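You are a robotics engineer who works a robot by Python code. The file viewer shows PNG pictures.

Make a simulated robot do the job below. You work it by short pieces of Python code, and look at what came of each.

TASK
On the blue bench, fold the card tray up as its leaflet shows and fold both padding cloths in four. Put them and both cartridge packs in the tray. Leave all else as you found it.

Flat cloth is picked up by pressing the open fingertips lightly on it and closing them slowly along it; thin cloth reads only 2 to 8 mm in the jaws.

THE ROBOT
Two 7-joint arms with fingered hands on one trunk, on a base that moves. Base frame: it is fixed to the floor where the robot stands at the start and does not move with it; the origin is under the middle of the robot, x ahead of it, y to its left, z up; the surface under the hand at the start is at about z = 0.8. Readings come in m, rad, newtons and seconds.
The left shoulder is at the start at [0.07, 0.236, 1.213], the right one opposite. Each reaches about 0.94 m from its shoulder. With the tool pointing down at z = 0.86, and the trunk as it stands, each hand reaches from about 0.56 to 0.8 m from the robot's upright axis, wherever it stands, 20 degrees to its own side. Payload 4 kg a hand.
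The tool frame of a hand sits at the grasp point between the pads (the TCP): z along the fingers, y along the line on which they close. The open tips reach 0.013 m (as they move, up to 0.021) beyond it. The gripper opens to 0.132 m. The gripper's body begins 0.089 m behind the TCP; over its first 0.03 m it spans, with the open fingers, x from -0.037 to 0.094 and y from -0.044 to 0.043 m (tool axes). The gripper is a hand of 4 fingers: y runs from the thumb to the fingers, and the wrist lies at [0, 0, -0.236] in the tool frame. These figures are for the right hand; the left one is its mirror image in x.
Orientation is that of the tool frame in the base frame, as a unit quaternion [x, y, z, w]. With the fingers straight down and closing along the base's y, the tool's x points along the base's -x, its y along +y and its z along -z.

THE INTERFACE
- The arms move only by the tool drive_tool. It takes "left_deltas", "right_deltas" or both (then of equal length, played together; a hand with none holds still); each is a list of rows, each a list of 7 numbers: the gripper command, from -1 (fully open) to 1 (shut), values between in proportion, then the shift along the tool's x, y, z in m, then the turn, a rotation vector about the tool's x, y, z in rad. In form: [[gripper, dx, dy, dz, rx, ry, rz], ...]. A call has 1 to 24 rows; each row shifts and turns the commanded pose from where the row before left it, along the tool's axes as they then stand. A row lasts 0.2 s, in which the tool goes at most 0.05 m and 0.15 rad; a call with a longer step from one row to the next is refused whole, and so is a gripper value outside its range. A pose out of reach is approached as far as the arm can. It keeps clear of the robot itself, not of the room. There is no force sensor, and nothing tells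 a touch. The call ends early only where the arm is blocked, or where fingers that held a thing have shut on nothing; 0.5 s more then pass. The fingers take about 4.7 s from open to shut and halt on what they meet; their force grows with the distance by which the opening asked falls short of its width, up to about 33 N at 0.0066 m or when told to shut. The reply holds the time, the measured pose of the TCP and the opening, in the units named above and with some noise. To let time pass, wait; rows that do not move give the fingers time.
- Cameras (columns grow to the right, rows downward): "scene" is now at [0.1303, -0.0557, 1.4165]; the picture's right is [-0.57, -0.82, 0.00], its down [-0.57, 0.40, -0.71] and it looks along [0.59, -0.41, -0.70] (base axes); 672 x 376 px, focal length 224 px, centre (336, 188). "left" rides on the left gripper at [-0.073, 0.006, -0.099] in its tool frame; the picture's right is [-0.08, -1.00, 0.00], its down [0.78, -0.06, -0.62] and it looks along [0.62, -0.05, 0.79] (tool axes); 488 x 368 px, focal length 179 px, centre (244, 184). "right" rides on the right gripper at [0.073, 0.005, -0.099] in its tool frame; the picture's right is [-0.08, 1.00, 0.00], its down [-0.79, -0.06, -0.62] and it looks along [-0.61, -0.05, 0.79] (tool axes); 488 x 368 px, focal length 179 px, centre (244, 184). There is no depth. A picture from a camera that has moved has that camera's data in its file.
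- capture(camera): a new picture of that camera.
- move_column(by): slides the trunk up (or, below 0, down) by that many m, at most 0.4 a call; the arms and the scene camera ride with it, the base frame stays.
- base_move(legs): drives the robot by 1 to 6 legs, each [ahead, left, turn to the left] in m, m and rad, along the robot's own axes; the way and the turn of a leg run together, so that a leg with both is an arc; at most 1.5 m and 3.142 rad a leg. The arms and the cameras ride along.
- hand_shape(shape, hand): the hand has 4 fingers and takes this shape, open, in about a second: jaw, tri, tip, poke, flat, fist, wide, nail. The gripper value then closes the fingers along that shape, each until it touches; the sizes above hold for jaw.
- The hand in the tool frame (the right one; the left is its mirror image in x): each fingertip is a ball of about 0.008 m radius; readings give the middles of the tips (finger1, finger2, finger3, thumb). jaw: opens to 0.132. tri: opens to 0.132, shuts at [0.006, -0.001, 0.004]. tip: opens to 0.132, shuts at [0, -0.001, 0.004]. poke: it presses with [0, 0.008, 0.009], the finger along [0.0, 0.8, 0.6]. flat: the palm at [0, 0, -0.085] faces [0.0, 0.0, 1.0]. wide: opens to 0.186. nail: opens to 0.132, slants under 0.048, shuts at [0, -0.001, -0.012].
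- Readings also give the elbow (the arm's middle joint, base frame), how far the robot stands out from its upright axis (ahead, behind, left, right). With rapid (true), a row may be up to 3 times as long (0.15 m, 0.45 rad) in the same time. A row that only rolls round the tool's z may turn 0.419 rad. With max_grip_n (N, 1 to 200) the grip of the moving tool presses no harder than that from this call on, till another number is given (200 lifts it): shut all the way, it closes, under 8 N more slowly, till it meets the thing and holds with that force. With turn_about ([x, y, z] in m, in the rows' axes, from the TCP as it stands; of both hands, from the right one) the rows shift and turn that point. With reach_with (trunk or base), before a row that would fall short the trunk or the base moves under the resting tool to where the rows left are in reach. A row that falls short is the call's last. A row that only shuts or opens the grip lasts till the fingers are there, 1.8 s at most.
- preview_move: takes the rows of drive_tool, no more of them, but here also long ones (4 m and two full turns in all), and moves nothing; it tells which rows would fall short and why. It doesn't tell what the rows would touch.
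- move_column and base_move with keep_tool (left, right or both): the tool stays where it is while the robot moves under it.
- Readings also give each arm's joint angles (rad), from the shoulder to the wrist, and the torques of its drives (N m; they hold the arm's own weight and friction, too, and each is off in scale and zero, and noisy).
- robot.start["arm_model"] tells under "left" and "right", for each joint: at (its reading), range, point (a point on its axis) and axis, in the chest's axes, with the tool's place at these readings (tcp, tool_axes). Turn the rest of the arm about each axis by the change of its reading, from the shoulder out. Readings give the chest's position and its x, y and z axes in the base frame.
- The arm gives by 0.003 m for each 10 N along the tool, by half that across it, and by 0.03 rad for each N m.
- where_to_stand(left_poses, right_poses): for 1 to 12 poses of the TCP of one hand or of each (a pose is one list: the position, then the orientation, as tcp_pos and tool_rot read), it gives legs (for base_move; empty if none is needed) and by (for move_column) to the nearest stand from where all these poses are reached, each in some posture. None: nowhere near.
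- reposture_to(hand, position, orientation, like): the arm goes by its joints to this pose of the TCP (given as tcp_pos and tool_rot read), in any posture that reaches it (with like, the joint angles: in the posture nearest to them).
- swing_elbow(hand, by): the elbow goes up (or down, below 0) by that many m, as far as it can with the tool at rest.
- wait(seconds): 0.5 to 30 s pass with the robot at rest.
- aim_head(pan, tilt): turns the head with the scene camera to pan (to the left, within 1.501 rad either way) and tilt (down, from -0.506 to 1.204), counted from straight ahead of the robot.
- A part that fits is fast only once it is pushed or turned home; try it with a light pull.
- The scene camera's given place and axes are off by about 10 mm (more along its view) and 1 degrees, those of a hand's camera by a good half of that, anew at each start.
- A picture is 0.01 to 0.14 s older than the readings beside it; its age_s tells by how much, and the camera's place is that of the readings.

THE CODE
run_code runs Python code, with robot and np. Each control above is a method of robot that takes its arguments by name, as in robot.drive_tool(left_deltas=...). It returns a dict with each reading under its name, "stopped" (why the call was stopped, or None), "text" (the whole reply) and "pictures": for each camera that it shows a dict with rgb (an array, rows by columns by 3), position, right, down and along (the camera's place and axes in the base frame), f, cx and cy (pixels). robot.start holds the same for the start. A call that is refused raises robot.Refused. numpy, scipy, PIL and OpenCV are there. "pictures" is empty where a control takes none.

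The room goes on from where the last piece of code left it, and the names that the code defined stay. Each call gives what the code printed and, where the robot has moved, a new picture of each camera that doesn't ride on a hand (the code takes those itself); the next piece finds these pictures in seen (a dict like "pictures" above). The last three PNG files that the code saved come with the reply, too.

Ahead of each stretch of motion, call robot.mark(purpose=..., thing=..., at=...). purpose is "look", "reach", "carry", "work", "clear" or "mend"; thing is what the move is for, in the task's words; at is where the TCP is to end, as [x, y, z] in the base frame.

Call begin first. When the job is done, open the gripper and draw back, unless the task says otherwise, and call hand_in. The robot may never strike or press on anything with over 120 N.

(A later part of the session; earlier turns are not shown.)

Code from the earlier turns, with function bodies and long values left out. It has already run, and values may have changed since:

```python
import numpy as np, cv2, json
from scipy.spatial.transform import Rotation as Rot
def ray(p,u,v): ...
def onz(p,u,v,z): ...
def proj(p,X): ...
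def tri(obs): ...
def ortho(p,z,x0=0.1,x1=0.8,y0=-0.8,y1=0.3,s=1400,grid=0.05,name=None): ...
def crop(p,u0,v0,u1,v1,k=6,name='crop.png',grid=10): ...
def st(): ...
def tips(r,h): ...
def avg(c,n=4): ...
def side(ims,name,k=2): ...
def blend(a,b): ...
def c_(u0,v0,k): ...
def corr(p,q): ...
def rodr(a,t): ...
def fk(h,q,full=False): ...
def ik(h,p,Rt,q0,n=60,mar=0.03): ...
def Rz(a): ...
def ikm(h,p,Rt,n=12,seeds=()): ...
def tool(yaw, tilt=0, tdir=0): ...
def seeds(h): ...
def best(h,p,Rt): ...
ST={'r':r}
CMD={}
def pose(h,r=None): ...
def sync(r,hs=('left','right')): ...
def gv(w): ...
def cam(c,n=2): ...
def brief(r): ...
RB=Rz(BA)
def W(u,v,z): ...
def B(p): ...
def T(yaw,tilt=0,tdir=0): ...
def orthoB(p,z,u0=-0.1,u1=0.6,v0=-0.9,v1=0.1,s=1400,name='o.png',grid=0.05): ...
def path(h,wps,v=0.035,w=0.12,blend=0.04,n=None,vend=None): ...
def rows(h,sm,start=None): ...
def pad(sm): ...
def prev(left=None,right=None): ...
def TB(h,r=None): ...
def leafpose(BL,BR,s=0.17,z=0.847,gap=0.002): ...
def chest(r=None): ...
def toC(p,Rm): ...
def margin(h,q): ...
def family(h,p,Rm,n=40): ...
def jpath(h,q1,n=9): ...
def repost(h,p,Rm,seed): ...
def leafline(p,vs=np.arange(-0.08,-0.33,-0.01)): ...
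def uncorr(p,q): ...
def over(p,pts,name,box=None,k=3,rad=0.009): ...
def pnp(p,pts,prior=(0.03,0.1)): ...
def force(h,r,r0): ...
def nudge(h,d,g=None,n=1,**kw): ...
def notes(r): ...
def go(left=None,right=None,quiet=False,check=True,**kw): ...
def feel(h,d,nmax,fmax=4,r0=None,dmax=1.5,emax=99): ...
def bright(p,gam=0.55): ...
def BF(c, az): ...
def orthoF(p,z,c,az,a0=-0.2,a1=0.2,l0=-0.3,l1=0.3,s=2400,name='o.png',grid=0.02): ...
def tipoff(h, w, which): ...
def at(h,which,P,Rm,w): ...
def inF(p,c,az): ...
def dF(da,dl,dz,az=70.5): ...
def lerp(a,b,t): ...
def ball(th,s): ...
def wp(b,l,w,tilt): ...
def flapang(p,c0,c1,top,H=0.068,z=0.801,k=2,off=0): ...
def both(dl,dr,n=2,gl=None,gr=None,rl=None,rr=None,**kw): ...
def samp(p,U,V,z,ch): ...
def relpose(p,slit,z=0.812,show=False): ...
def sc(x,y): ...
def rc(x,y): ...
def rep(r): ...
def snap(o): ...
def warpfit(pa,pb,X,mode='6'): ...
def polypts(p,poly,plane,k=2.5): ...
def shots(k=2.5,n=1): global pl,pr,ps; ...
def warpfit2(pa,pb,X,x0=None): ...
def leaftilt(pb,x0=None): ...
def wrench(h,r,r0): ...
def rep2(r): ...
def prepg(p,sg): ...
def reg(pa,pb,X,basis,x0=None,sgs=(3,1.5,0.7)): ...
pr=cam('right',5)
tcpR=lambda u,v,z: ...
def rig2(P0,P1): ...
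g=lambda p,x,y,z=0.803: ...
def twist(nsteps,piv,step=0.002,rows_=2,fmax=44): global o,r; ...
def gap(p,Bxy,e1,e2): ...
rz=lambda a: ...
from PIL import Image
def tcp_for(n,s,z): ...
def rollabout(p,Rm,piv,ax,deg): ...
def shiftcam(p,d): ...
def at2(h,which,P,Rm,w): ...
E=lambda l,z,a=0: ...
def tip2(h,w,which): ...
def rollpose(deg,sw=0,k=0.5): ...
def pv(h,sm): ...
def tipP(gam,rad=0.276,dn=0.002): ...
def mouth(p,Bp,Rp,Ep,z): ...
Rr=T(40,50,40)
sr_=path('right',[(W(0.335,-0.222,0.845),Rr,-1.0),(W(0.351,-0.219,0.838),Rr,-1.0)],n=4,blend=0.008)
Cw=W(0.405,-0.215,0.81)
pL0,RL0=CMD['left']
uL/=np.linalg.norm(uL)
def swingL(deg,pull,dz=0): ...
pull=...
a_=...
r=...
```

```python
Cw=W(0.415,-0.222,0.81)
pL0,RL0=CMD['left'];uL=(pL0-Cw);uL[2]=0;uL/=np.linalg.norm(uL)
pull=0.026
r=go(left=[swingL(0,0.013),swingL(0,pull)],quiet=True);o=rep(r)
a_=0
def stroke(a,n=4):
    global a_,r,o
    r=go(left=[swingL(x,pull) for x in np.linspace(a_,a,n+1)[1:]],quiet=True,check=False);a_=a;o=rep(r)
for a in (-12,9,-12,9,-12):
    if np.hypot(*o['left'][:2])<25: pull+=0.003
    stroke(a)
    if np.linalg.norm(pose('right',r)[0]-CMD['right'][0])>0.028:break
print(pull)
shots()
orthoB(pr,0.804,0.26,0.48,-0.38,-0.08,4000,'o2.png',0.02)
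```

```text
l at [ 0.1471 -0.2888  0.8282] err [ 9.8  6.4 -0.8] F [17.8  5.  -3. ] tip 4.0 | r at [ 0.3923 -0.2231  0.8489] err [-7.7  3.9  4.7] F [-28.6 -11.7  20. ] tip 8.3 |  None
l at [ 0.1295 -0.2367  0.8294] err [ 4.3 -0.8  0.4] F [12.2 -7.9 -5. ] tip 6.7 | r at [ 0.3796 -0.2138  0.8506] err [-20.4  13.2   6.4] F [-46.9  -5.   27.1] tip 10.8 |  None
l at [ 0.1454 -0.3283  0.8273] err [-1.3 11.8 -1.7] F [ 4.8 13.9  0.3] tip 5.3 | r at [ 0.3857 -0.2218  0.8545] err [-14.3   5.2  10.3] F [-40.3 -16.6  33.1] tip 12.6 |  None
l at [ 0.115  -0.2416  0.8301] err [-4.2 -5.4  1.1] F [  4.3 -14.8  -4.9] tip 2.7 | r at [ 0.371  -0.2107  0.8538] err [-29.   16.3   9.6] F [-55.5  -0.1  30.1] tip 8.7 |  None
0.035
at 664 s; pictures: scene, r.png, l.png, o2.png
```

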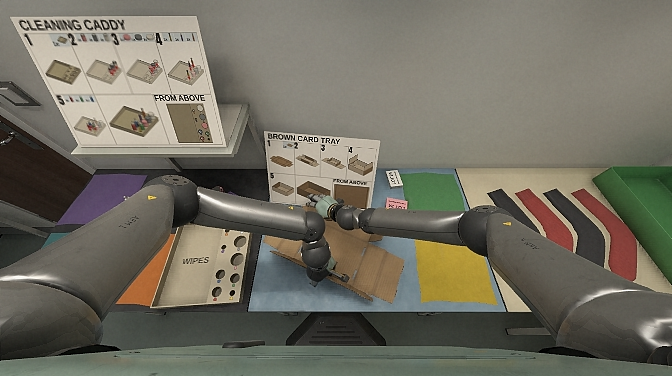

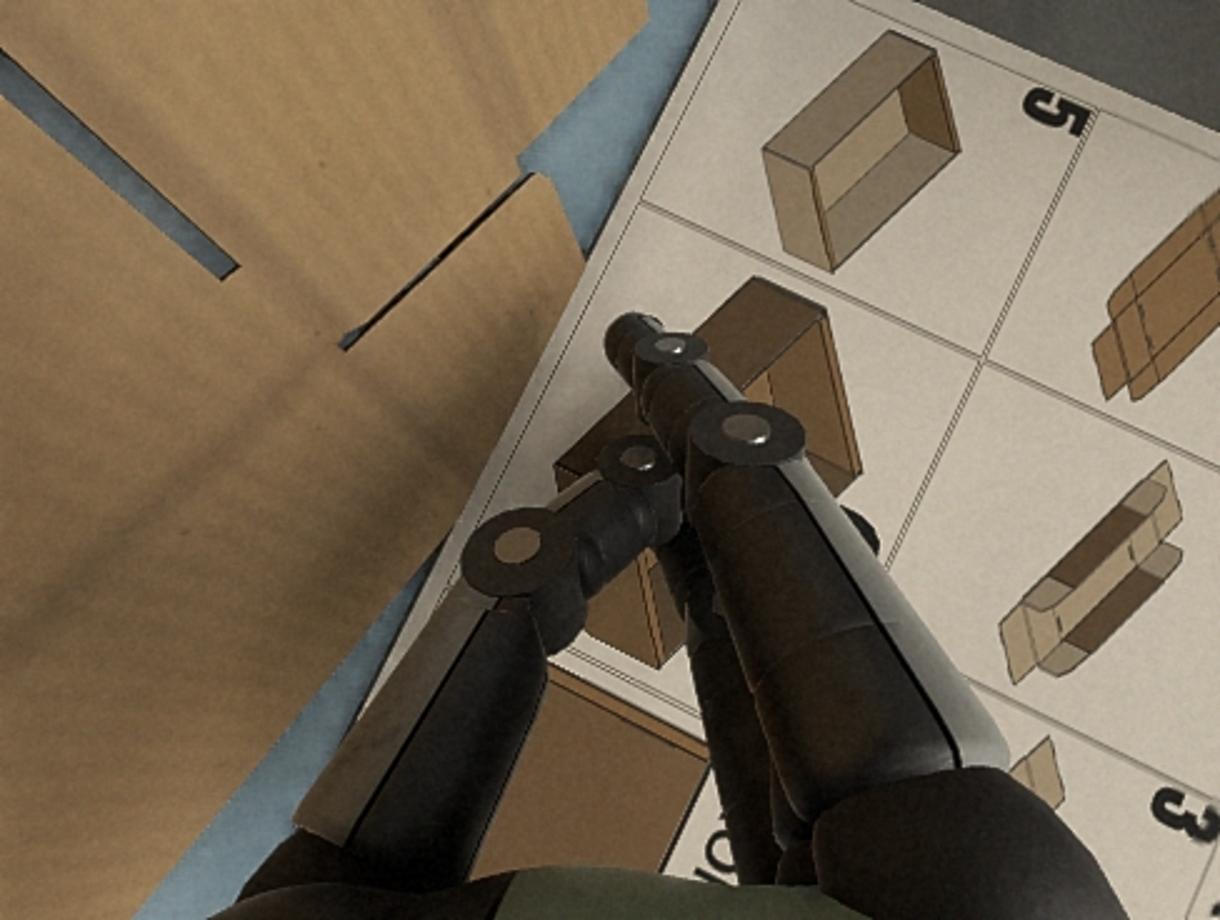

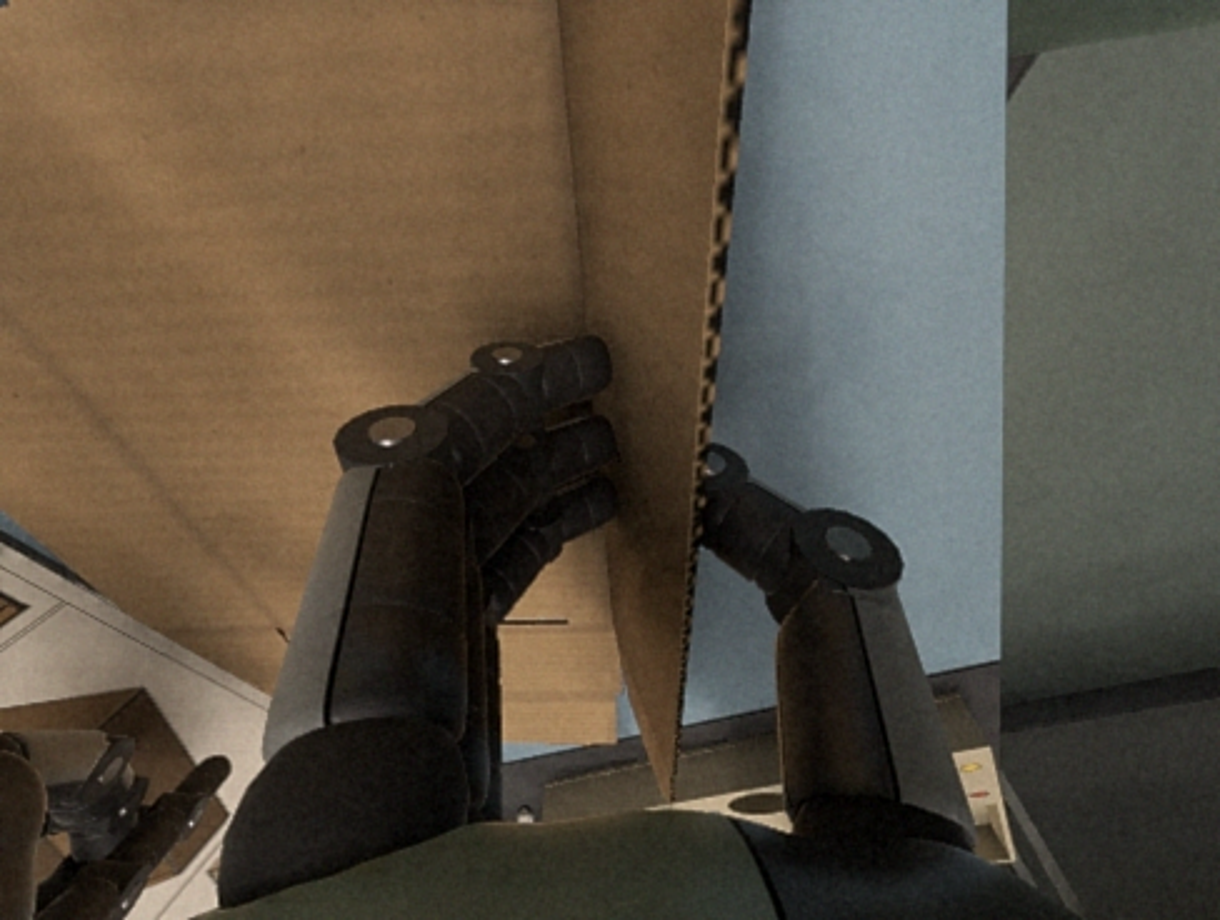

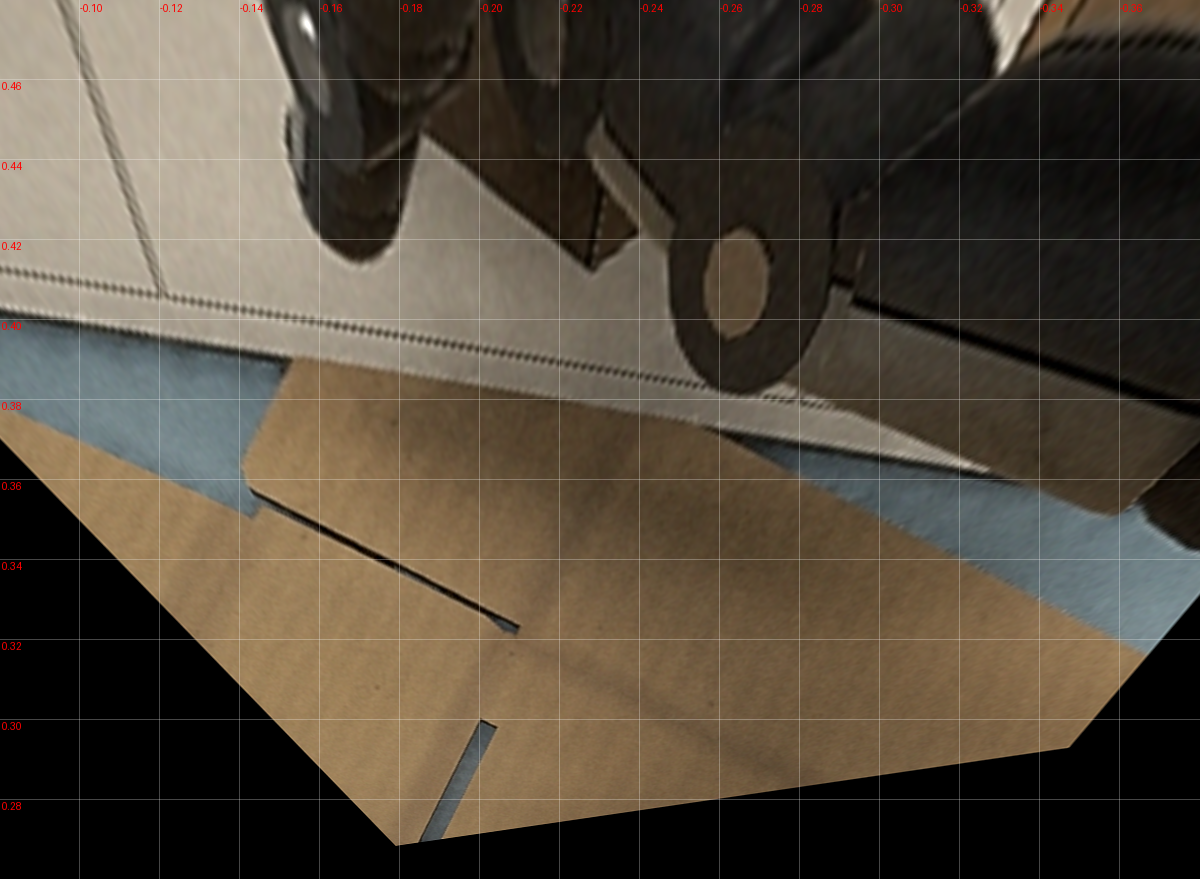

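```python
pRm=pose('right',ST['r'])[0];pLm=pose('left',ST['r'])[0]
r=go(right=path('right',[(pRm+RB@np.array([0.008,-0.005,0.001]),Rr,-1.0)],n=2),left=path('left',[(pLm+RB@np.array([-0.008,-0.007,-0.001]),CMD['left'][1],1.0)],n=2),quiet=True,check=False);o=rep(r)
for i in range(3):
    r=both([-0.003,0.0,0],[0.0,0,0.002],n=1);o=rep(r)
r=robot.wait(seconds=2.0);ST['r']=r;o=rep(r)
shots()
orthoB(pr,0.804,0.26,0.48,-0.38,-0.08,4000,'o2.png',0.02)
```

```text
l at [ 0.1123 -0.2446  0.8281] err [ 5.2  4.  -1. ] F [11.2  1.2 -2.7] tip 3.7 | r at [ 0.3734 -0.2121  0.8577] err [-5.6  3.6  2.9] F [-23.8 -12.1  15.6] tip 8.4 |  None
l at [ 0.1104 -0.2441  0.828 ] err [ 6.3  4.5 -1.1] F [13.2  1.3 -3.2] tip 3.7 | r at [ 0.3716 -0.2116  0.8599] err [-7.4  4.1  3.1] F [-22.5  -8.9  12.8] tip 10.3 |  None
l at [ 0.1088 -0.2436  0.8283] err [ 7.7  5.1 -0.8] F [15.5  1.9 -3. ] tip 3.7 | r at [ 0.37   -0.2113  0.8611] err [-9.   4.4  2.3] F [-27.  -10.9  14.5] tip 9.6 |  None
l at [ 0.1065 -0.2435  0.8283] err [ 8.5  5.1 -0.8] F [16.8  2.  -3.5] tip 3.7 | r at [ 0.3689 -0.2118  0.8624] err [-10.1   3.8   1.6] F [-28.5 -11.   14.3] tip 9.2 |  None
l at [ 0.1077 -0.2444  0.8288] err [ 9.6  4.3 -0.3] F [18.   1.4 -2.2] tip 3.7 | r at [ 0.3681 -0.211   0.8643] err [-10.9   4.7   3.5] F [-30.3 -11.2  17.7] tip 8.2 |  None
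at 671 s; pictures: scene, r.png, l.png, o2.png
```

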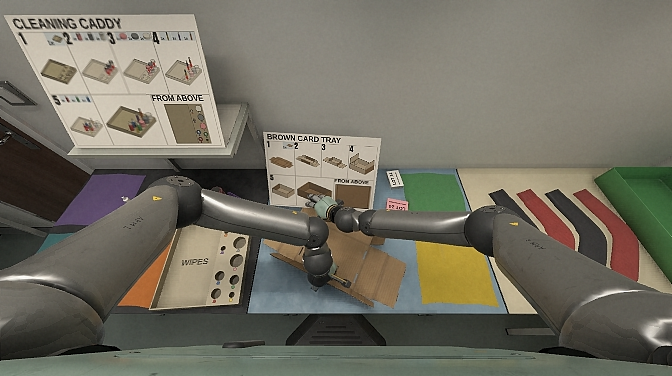

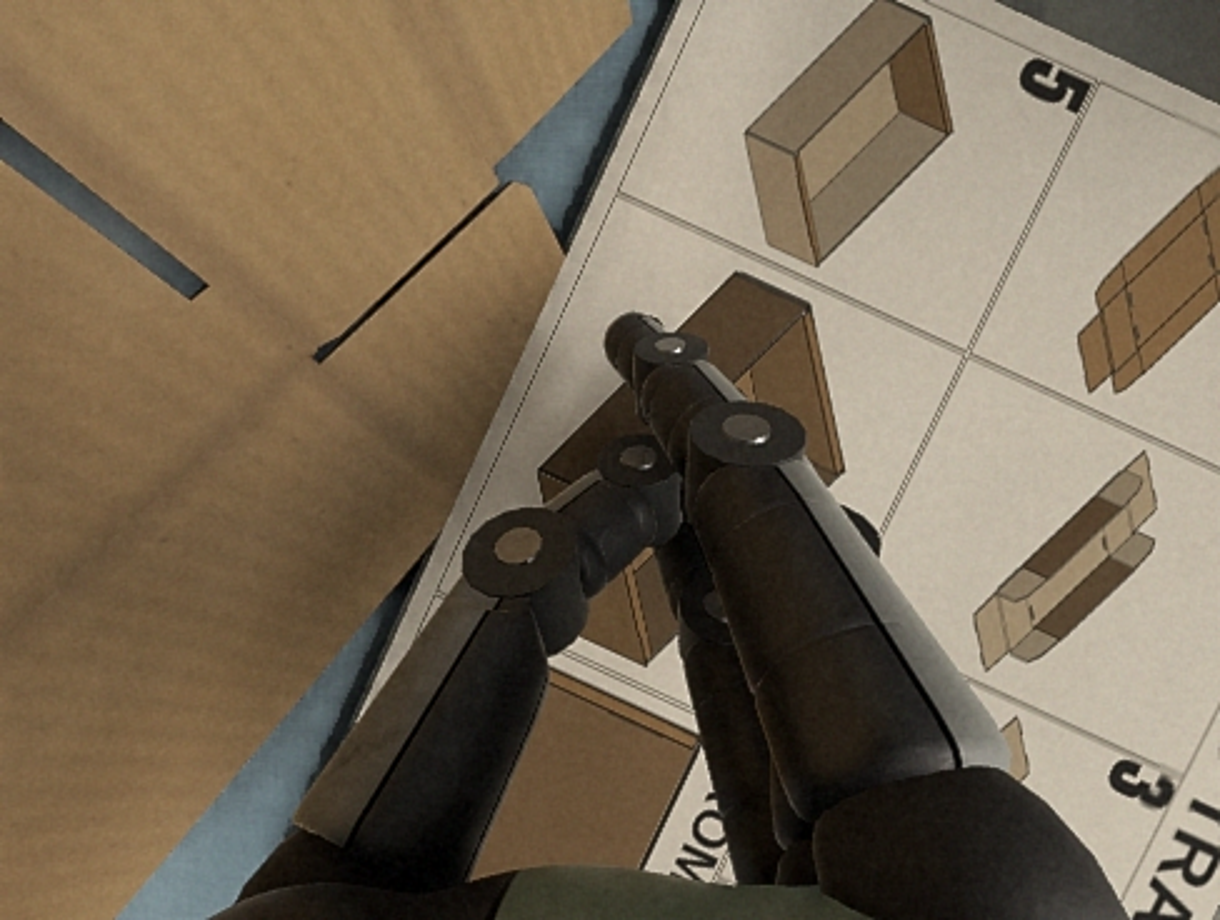

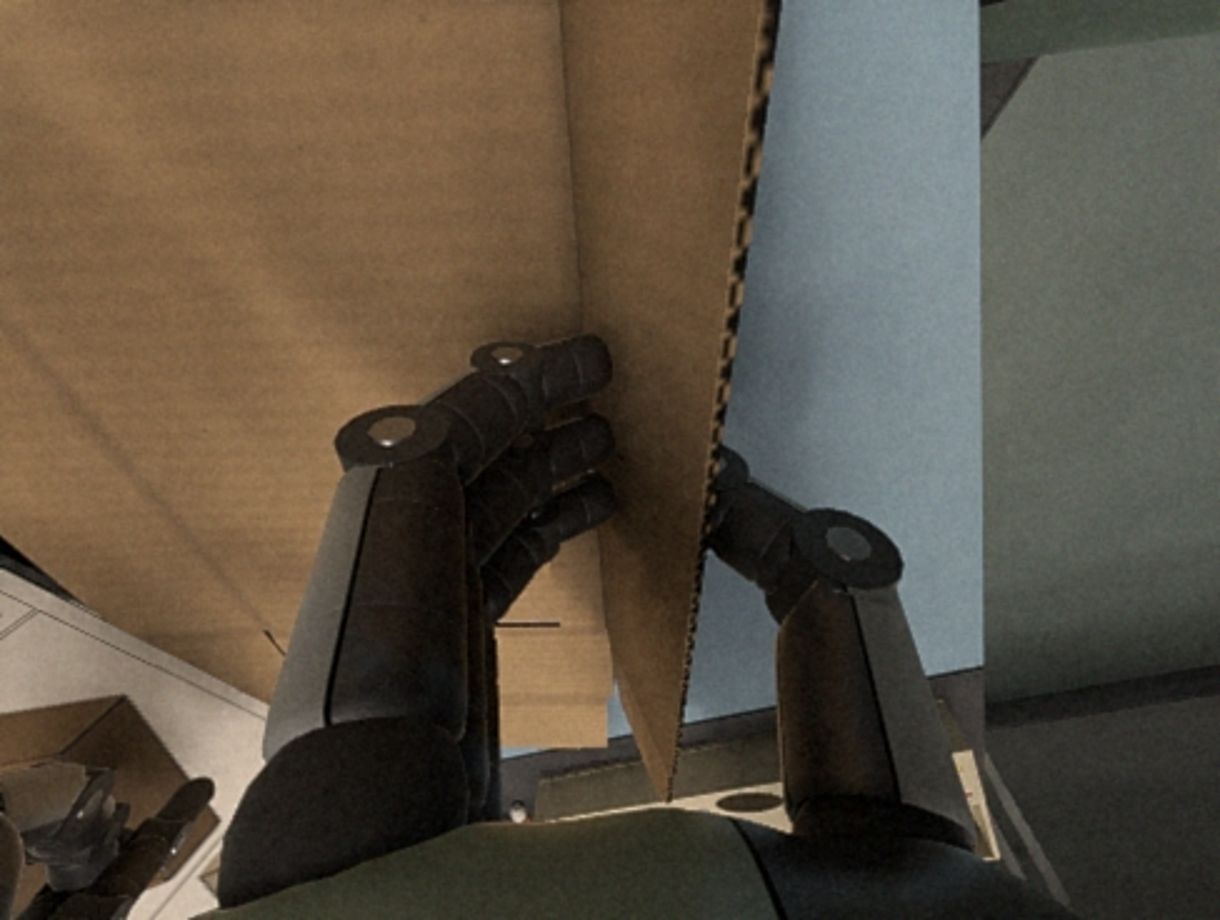

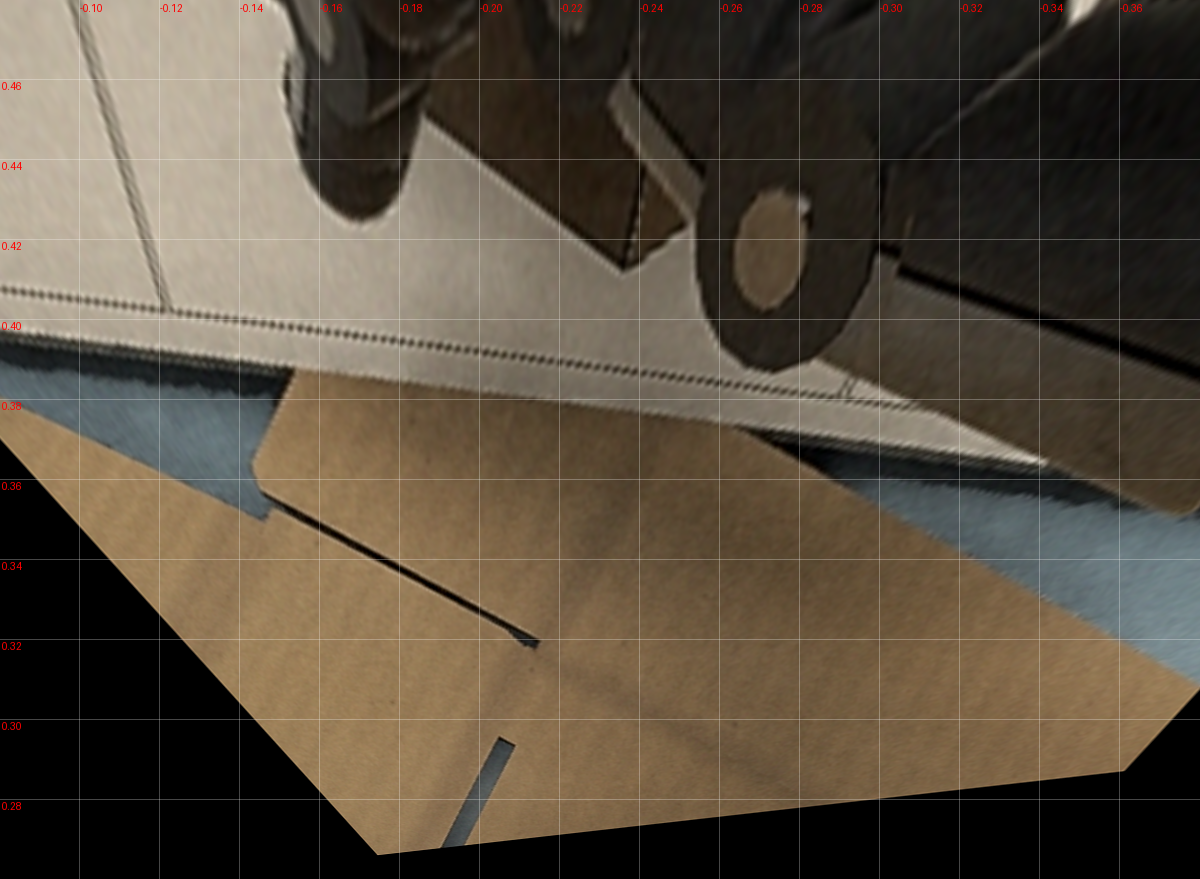

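```python
robot.mark(purpose='mend',thing='card tray blank caught in the leaflet foot',at=list(W(0.11,-0.19,0.828)))
Cw=W(0.385,-0.228,0.81)
pL0,RL0=CMD['left'];uL=(pL0-Cw);uL[2]=0;uL/=np.linalg.norm(uL)
pR0=CMD['right'][0].copy()
def both_sw(a,pull,dC,dR):
    l=swingL(a,pull);return (l[0]+RB@np.array(dC),l[1],1.0),(pR0+RB@(np.array(dC)+np.array(dR)),Rr,-1.0)
for a,pl_,dC,dR in ((-3,0.002,[0.006,-0.012,0],[0.002,-0.002,0.001]),(-7,0.004,[0.012,-0.022,0],[0.004,-0.004,0.001]),(-11,0.006,[0.014,-0.028,0],[0.006,-0.006,0.001])):
    l,rr=both_sw(a,pl_,dC,dR)
    r=go(left=path('left',[l],n=2),right=path('right',[rr],n=2),quiet=True,check=False);o=rep(r)
    if np.linalg.norm(pose('right',r)[0]-CMD['right'][0])>0.023:break
shots()
orthoB(pr,0.808,0.26,0.48,-0.38,-0.08,4000,'o2.png',0.02)
```

```text
l at [ 0.1111 -0.2424  0.8297] err [9.8 3.2 0.6] F [18.6 -0.7 -2.8] tip 4.0 | r at [ 0.3753 -0.221   0.867 ] err [-11.7   8.7   5.2] F [-32.3  -6.8  20.4] tip 9.1 |  None
l at [ 0.1146 -0.2335  0.8305] err [8.9 1.8 1.4] F [17.4 -4.2 -1.5] tip 4.0 | r at [ 0.3794 -0.2298  0.8701] err [-15.6  11.9   8.3] F [-35.7  -0.5  23.4] tip 8.9 |  None
l at [ 0.1148 -0.2226  0.8307] err [ 7.4 -1.8  1.6] F [ 15.8 -11.2  -5.1] tip 4.4 | r at [ 0.3788 -0.2327  0.8714] err [-20.2  17.    9.6] F [-43.6   4.7  26.2] tip 8.9 |  None
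at 674 s; pictures: scene, r.png, l.png, o2.png
```

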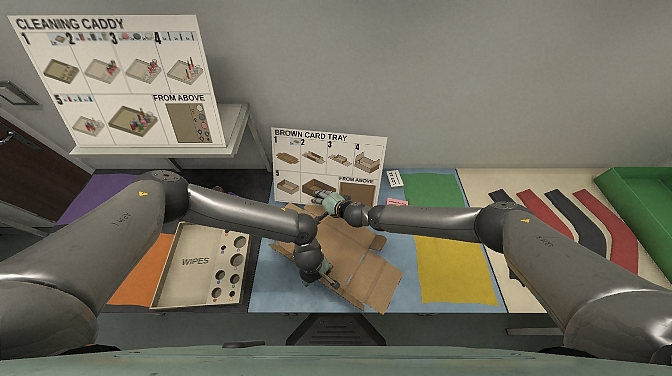

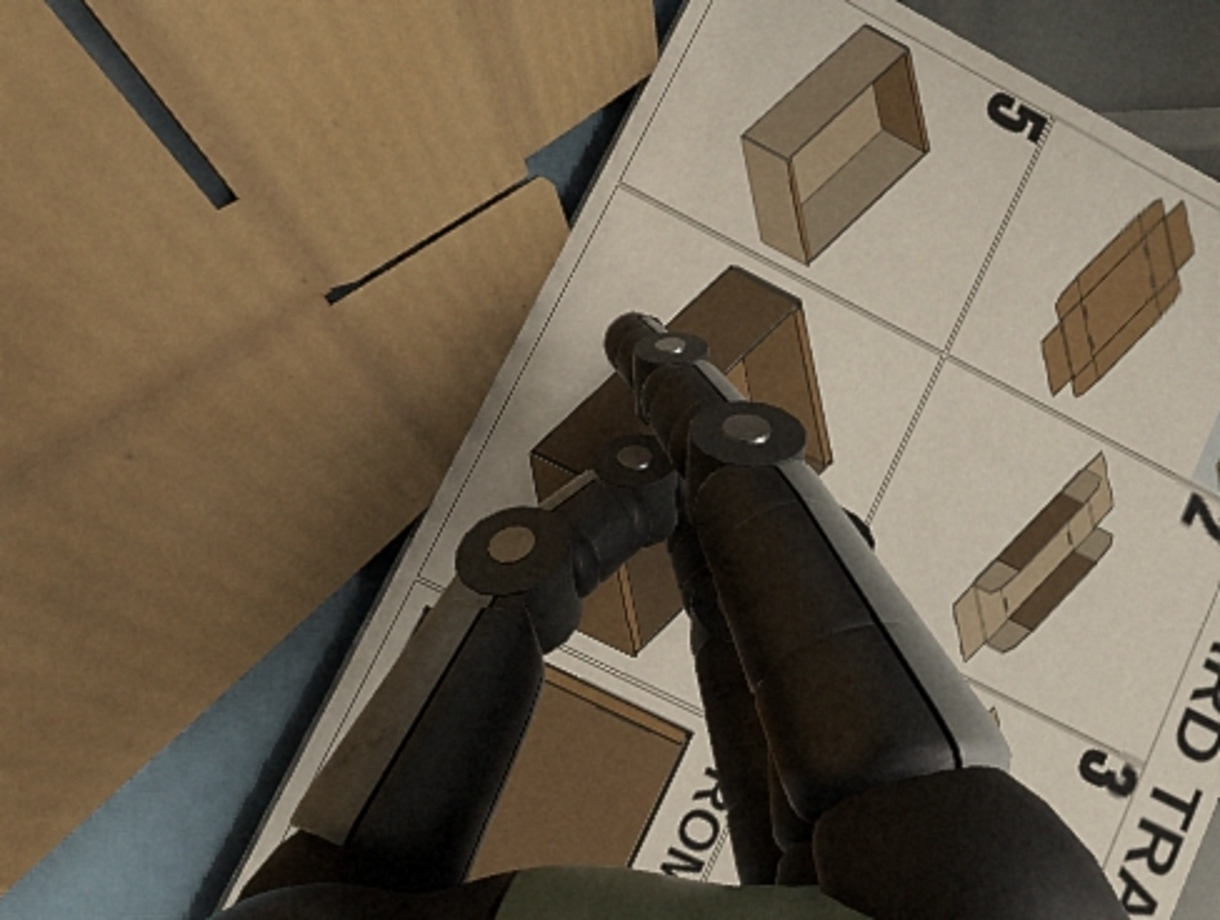

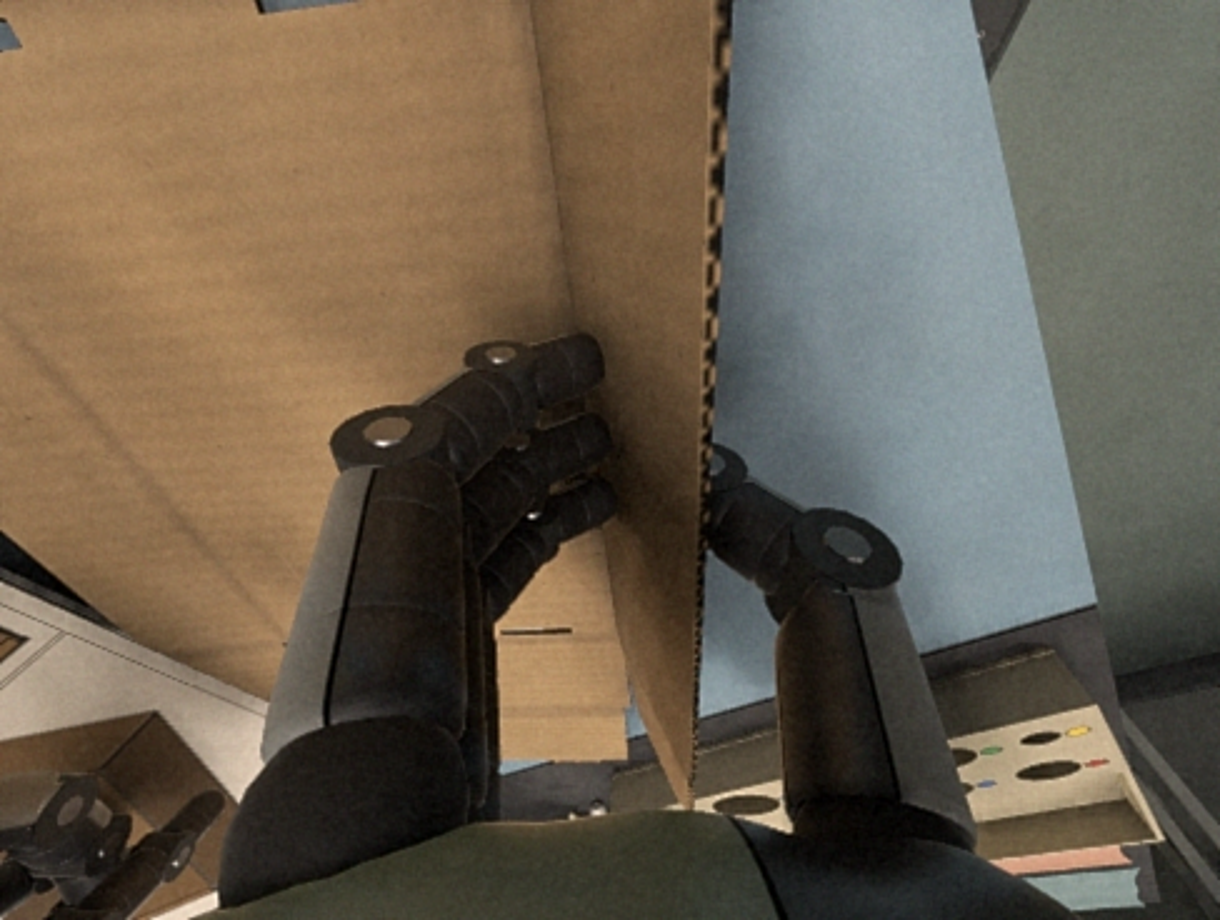

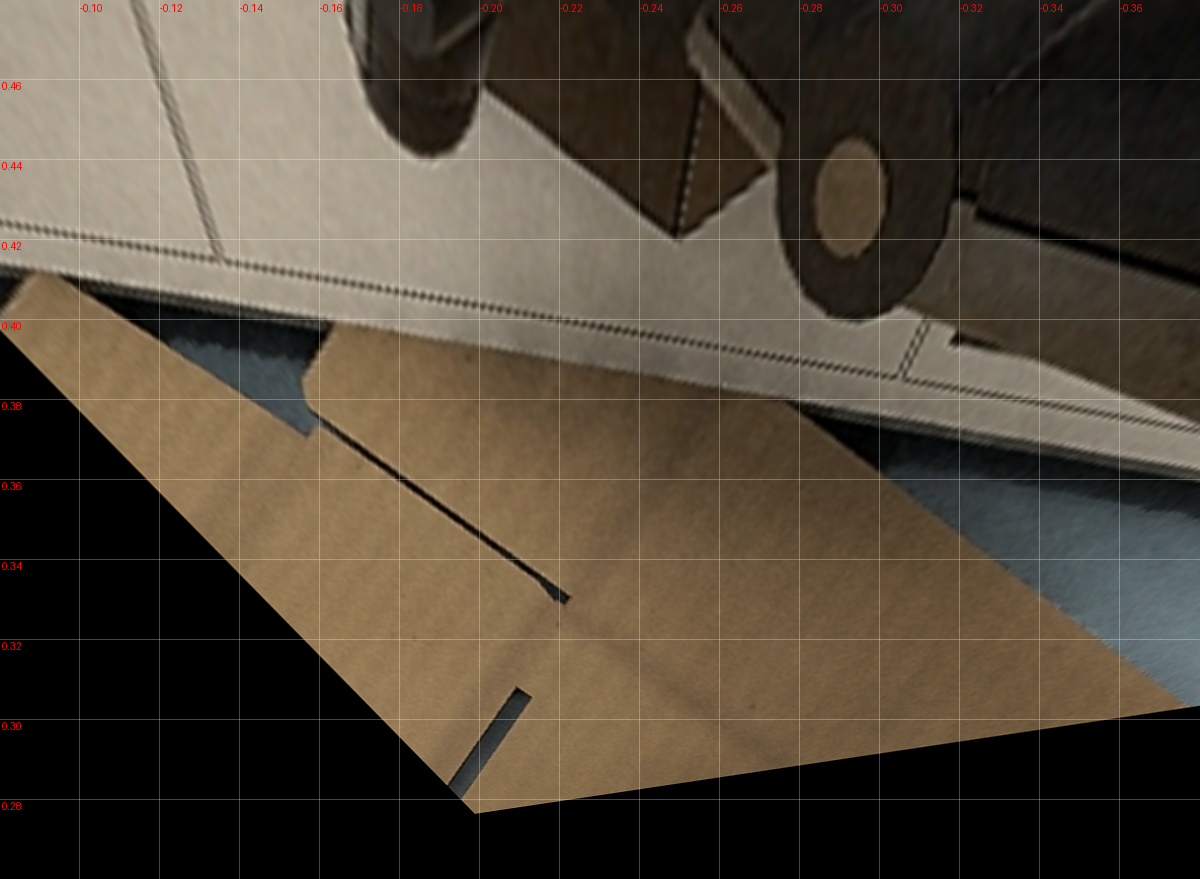

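```python
pr=cam('right',3)
im=Image.fromarray(np.clip((pr['rgb']/255.)**0.6*255,0,255).astype(np.uint8))
im.crop((110,170,210,280)).resize((1100,1210),Image.BICUBIC).save('c1.png')
im.crop((195,0,295,110)).resize((1100,1210),Image.BICUBIC).save('c2.png')
o=rep(ST['r'])
```

```text
l at [ 0.1148 -0.2226  0.8307] err [ 7.4 -1.8  1.6] F [ 15.8 -11.2  -5.1] tip 4.4 | r at [ 0.3788 -0.2327  0.8714] err [-20.2  17.    9.6] F [-43.6   4.7  26.2] tip 8.9 |  None
at 676 s; pictures: c1.png, c2.png
```

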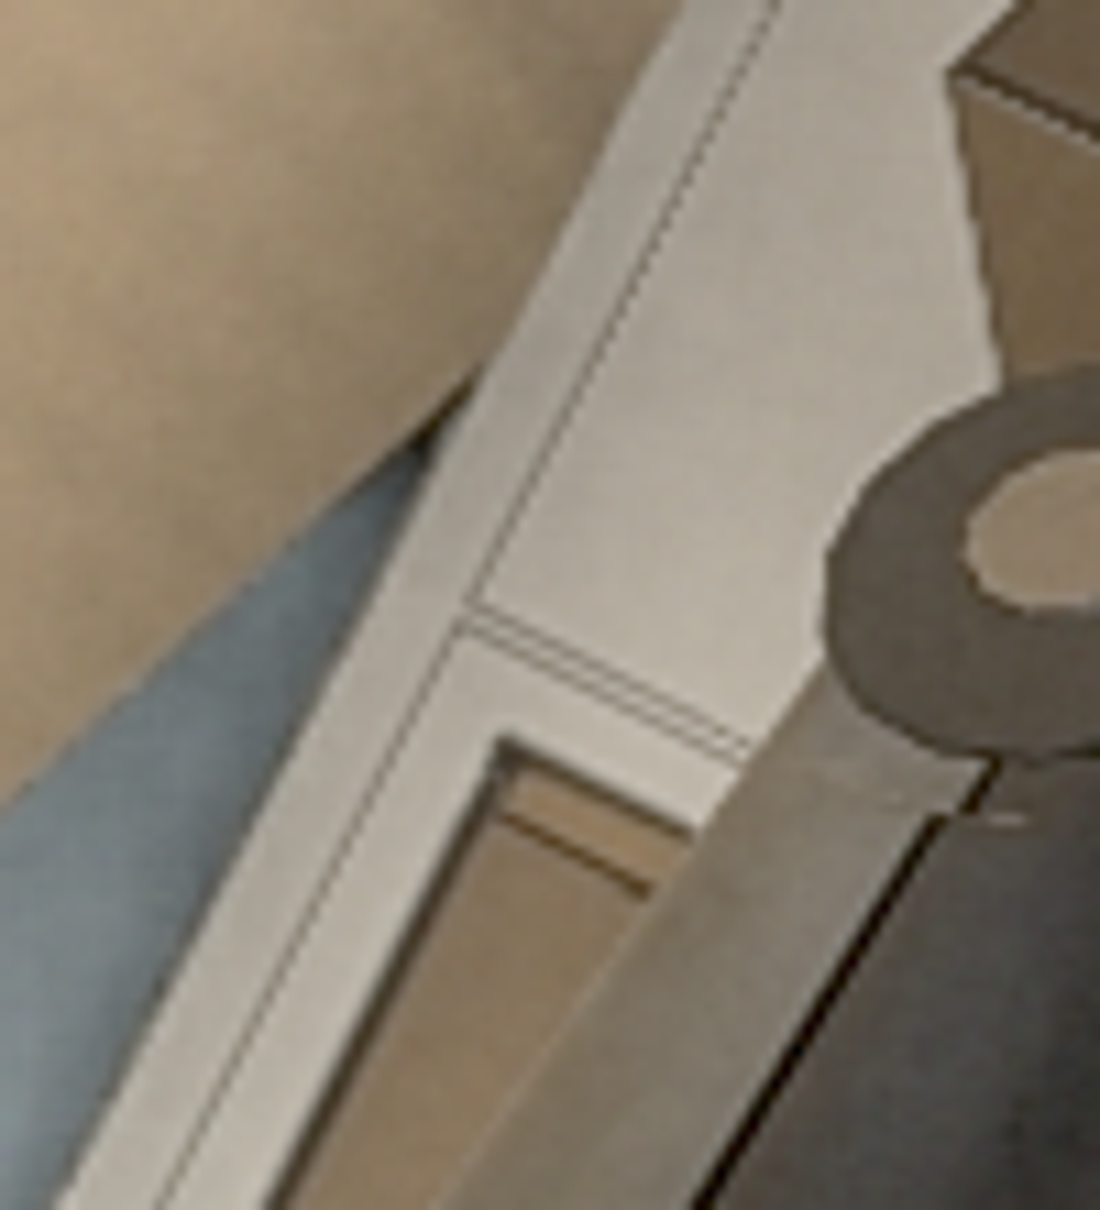

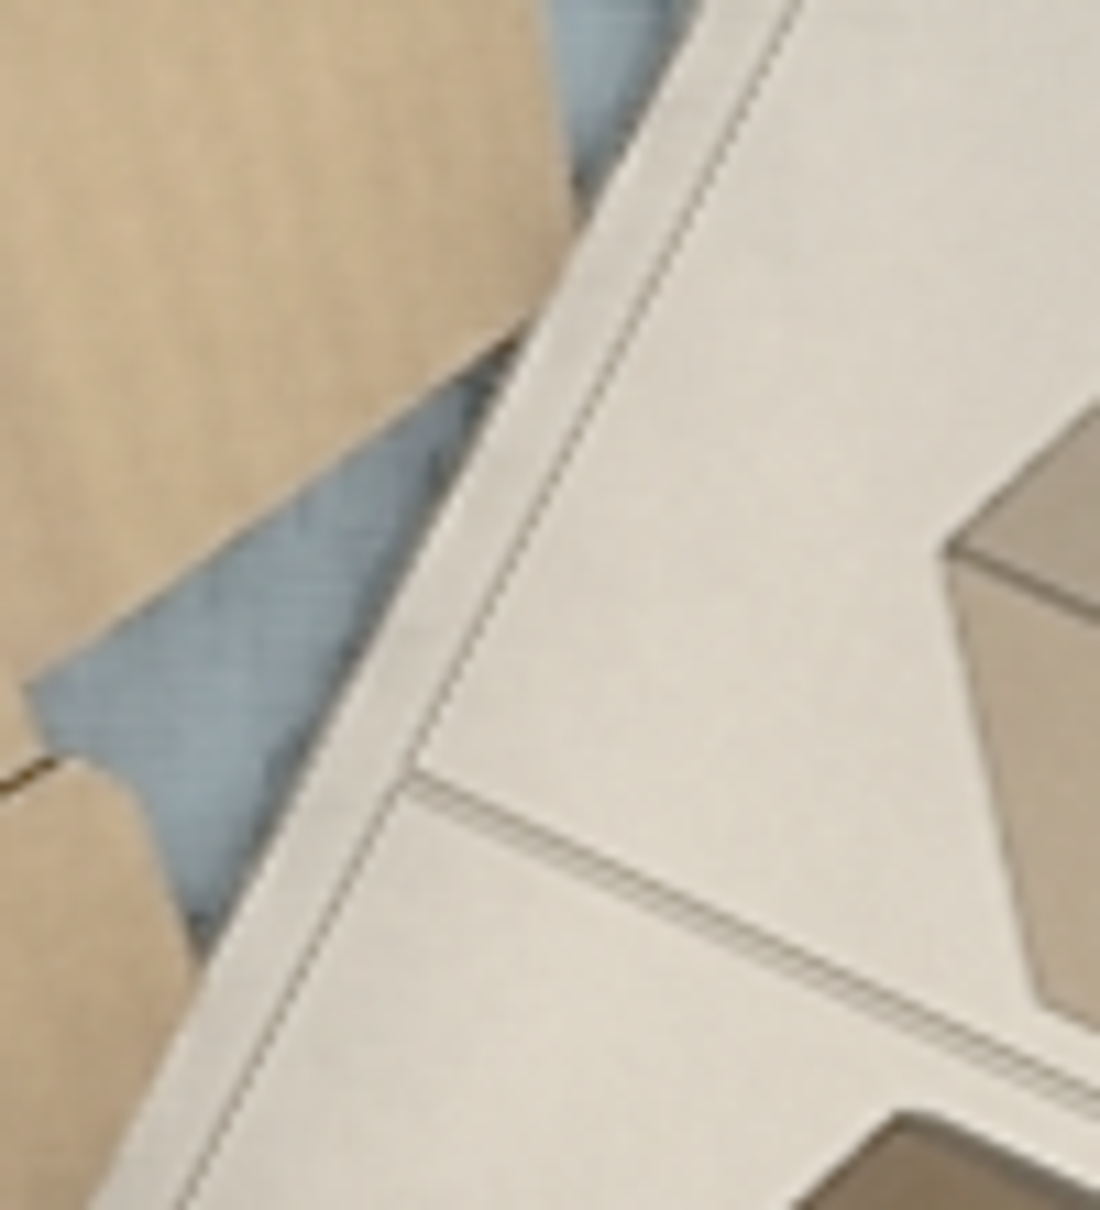

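```python
robot.mark(purpose='mend',thing='card tray blank caught in the leaflet foot',at=list(W(0.39,-0.115,0.845)))
r=robot.wait(seconds=0.5);ST['r']=r;o=rep(r)
pRm=B(pose('right',r)[0]);pLm=pose('left',r)[0]
Rr=T(48,50,48)
sr_=path('right',[(W(pRm[0]+0.004,pRm[1]-0.003,pRm[2]),CMD['right'][1],-1.0),(W(pRm[0]-0.022,pRm[1]+0.005,pRm[2]),CMD['right'][1],-1.0),(W(0.368,-0.125,0.852),Rr,-1.0),(W(0.391,-0.118,0.843),Rr,-1.0)],v=0.035,blend=0.01)
sl_=path('left',[(pLm+RB@np.array([0.004,-0.004,-0.001]),CMD['left'][1],1.0)],n=2)
sl_+=[sl_[-1]]*2
keep=CMD['left'];CMD['left']=sl_[-1][:2];sl_+=path('left',[(sl_[-1][0]+RB@np.array([0.004,0.02,0]),keep[1],1.0)],n=4);CMD['left']=keep
r=go(left=sl_,right=sr_,quiet=True);o=rep(r)
shots()
orthoB(pr,0.804,0.24,0.48,-0.32,0.02,3500,'o2.png',0.02)
print(r['right_elbow'],B(np.array(r['right_elbow'])))
```

```text
l at [ 0.1146 -0.2223  0.83  ] err [ 7.2 -1.6  0.9] F [ 15.5 -11.7  -6.8] tip 5.5 | r at [ 0.3817 -0.2314  0.873 ] err [-17.3  18.3  11.2] F [-40.4   6.   29.5] tip 11.9 |  None
l at [ 0.1176 -0.2035  0.8281] err [-5.   2.8 -0.9] F [-2.5 -2.7 -0.8] tip 2.5 | r at [ 0.3811 -0.1117  0.8511] err [-9.9  6.3  8.1] F [-38.1 -25.4  35.2] tip 10.2 |  None
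[0.2651, -0.3071, 1.2119] [ 0.1177 -0.5023  1.2119]
at 679 s; pictures: scene, r.png, l.png, o2.png
```

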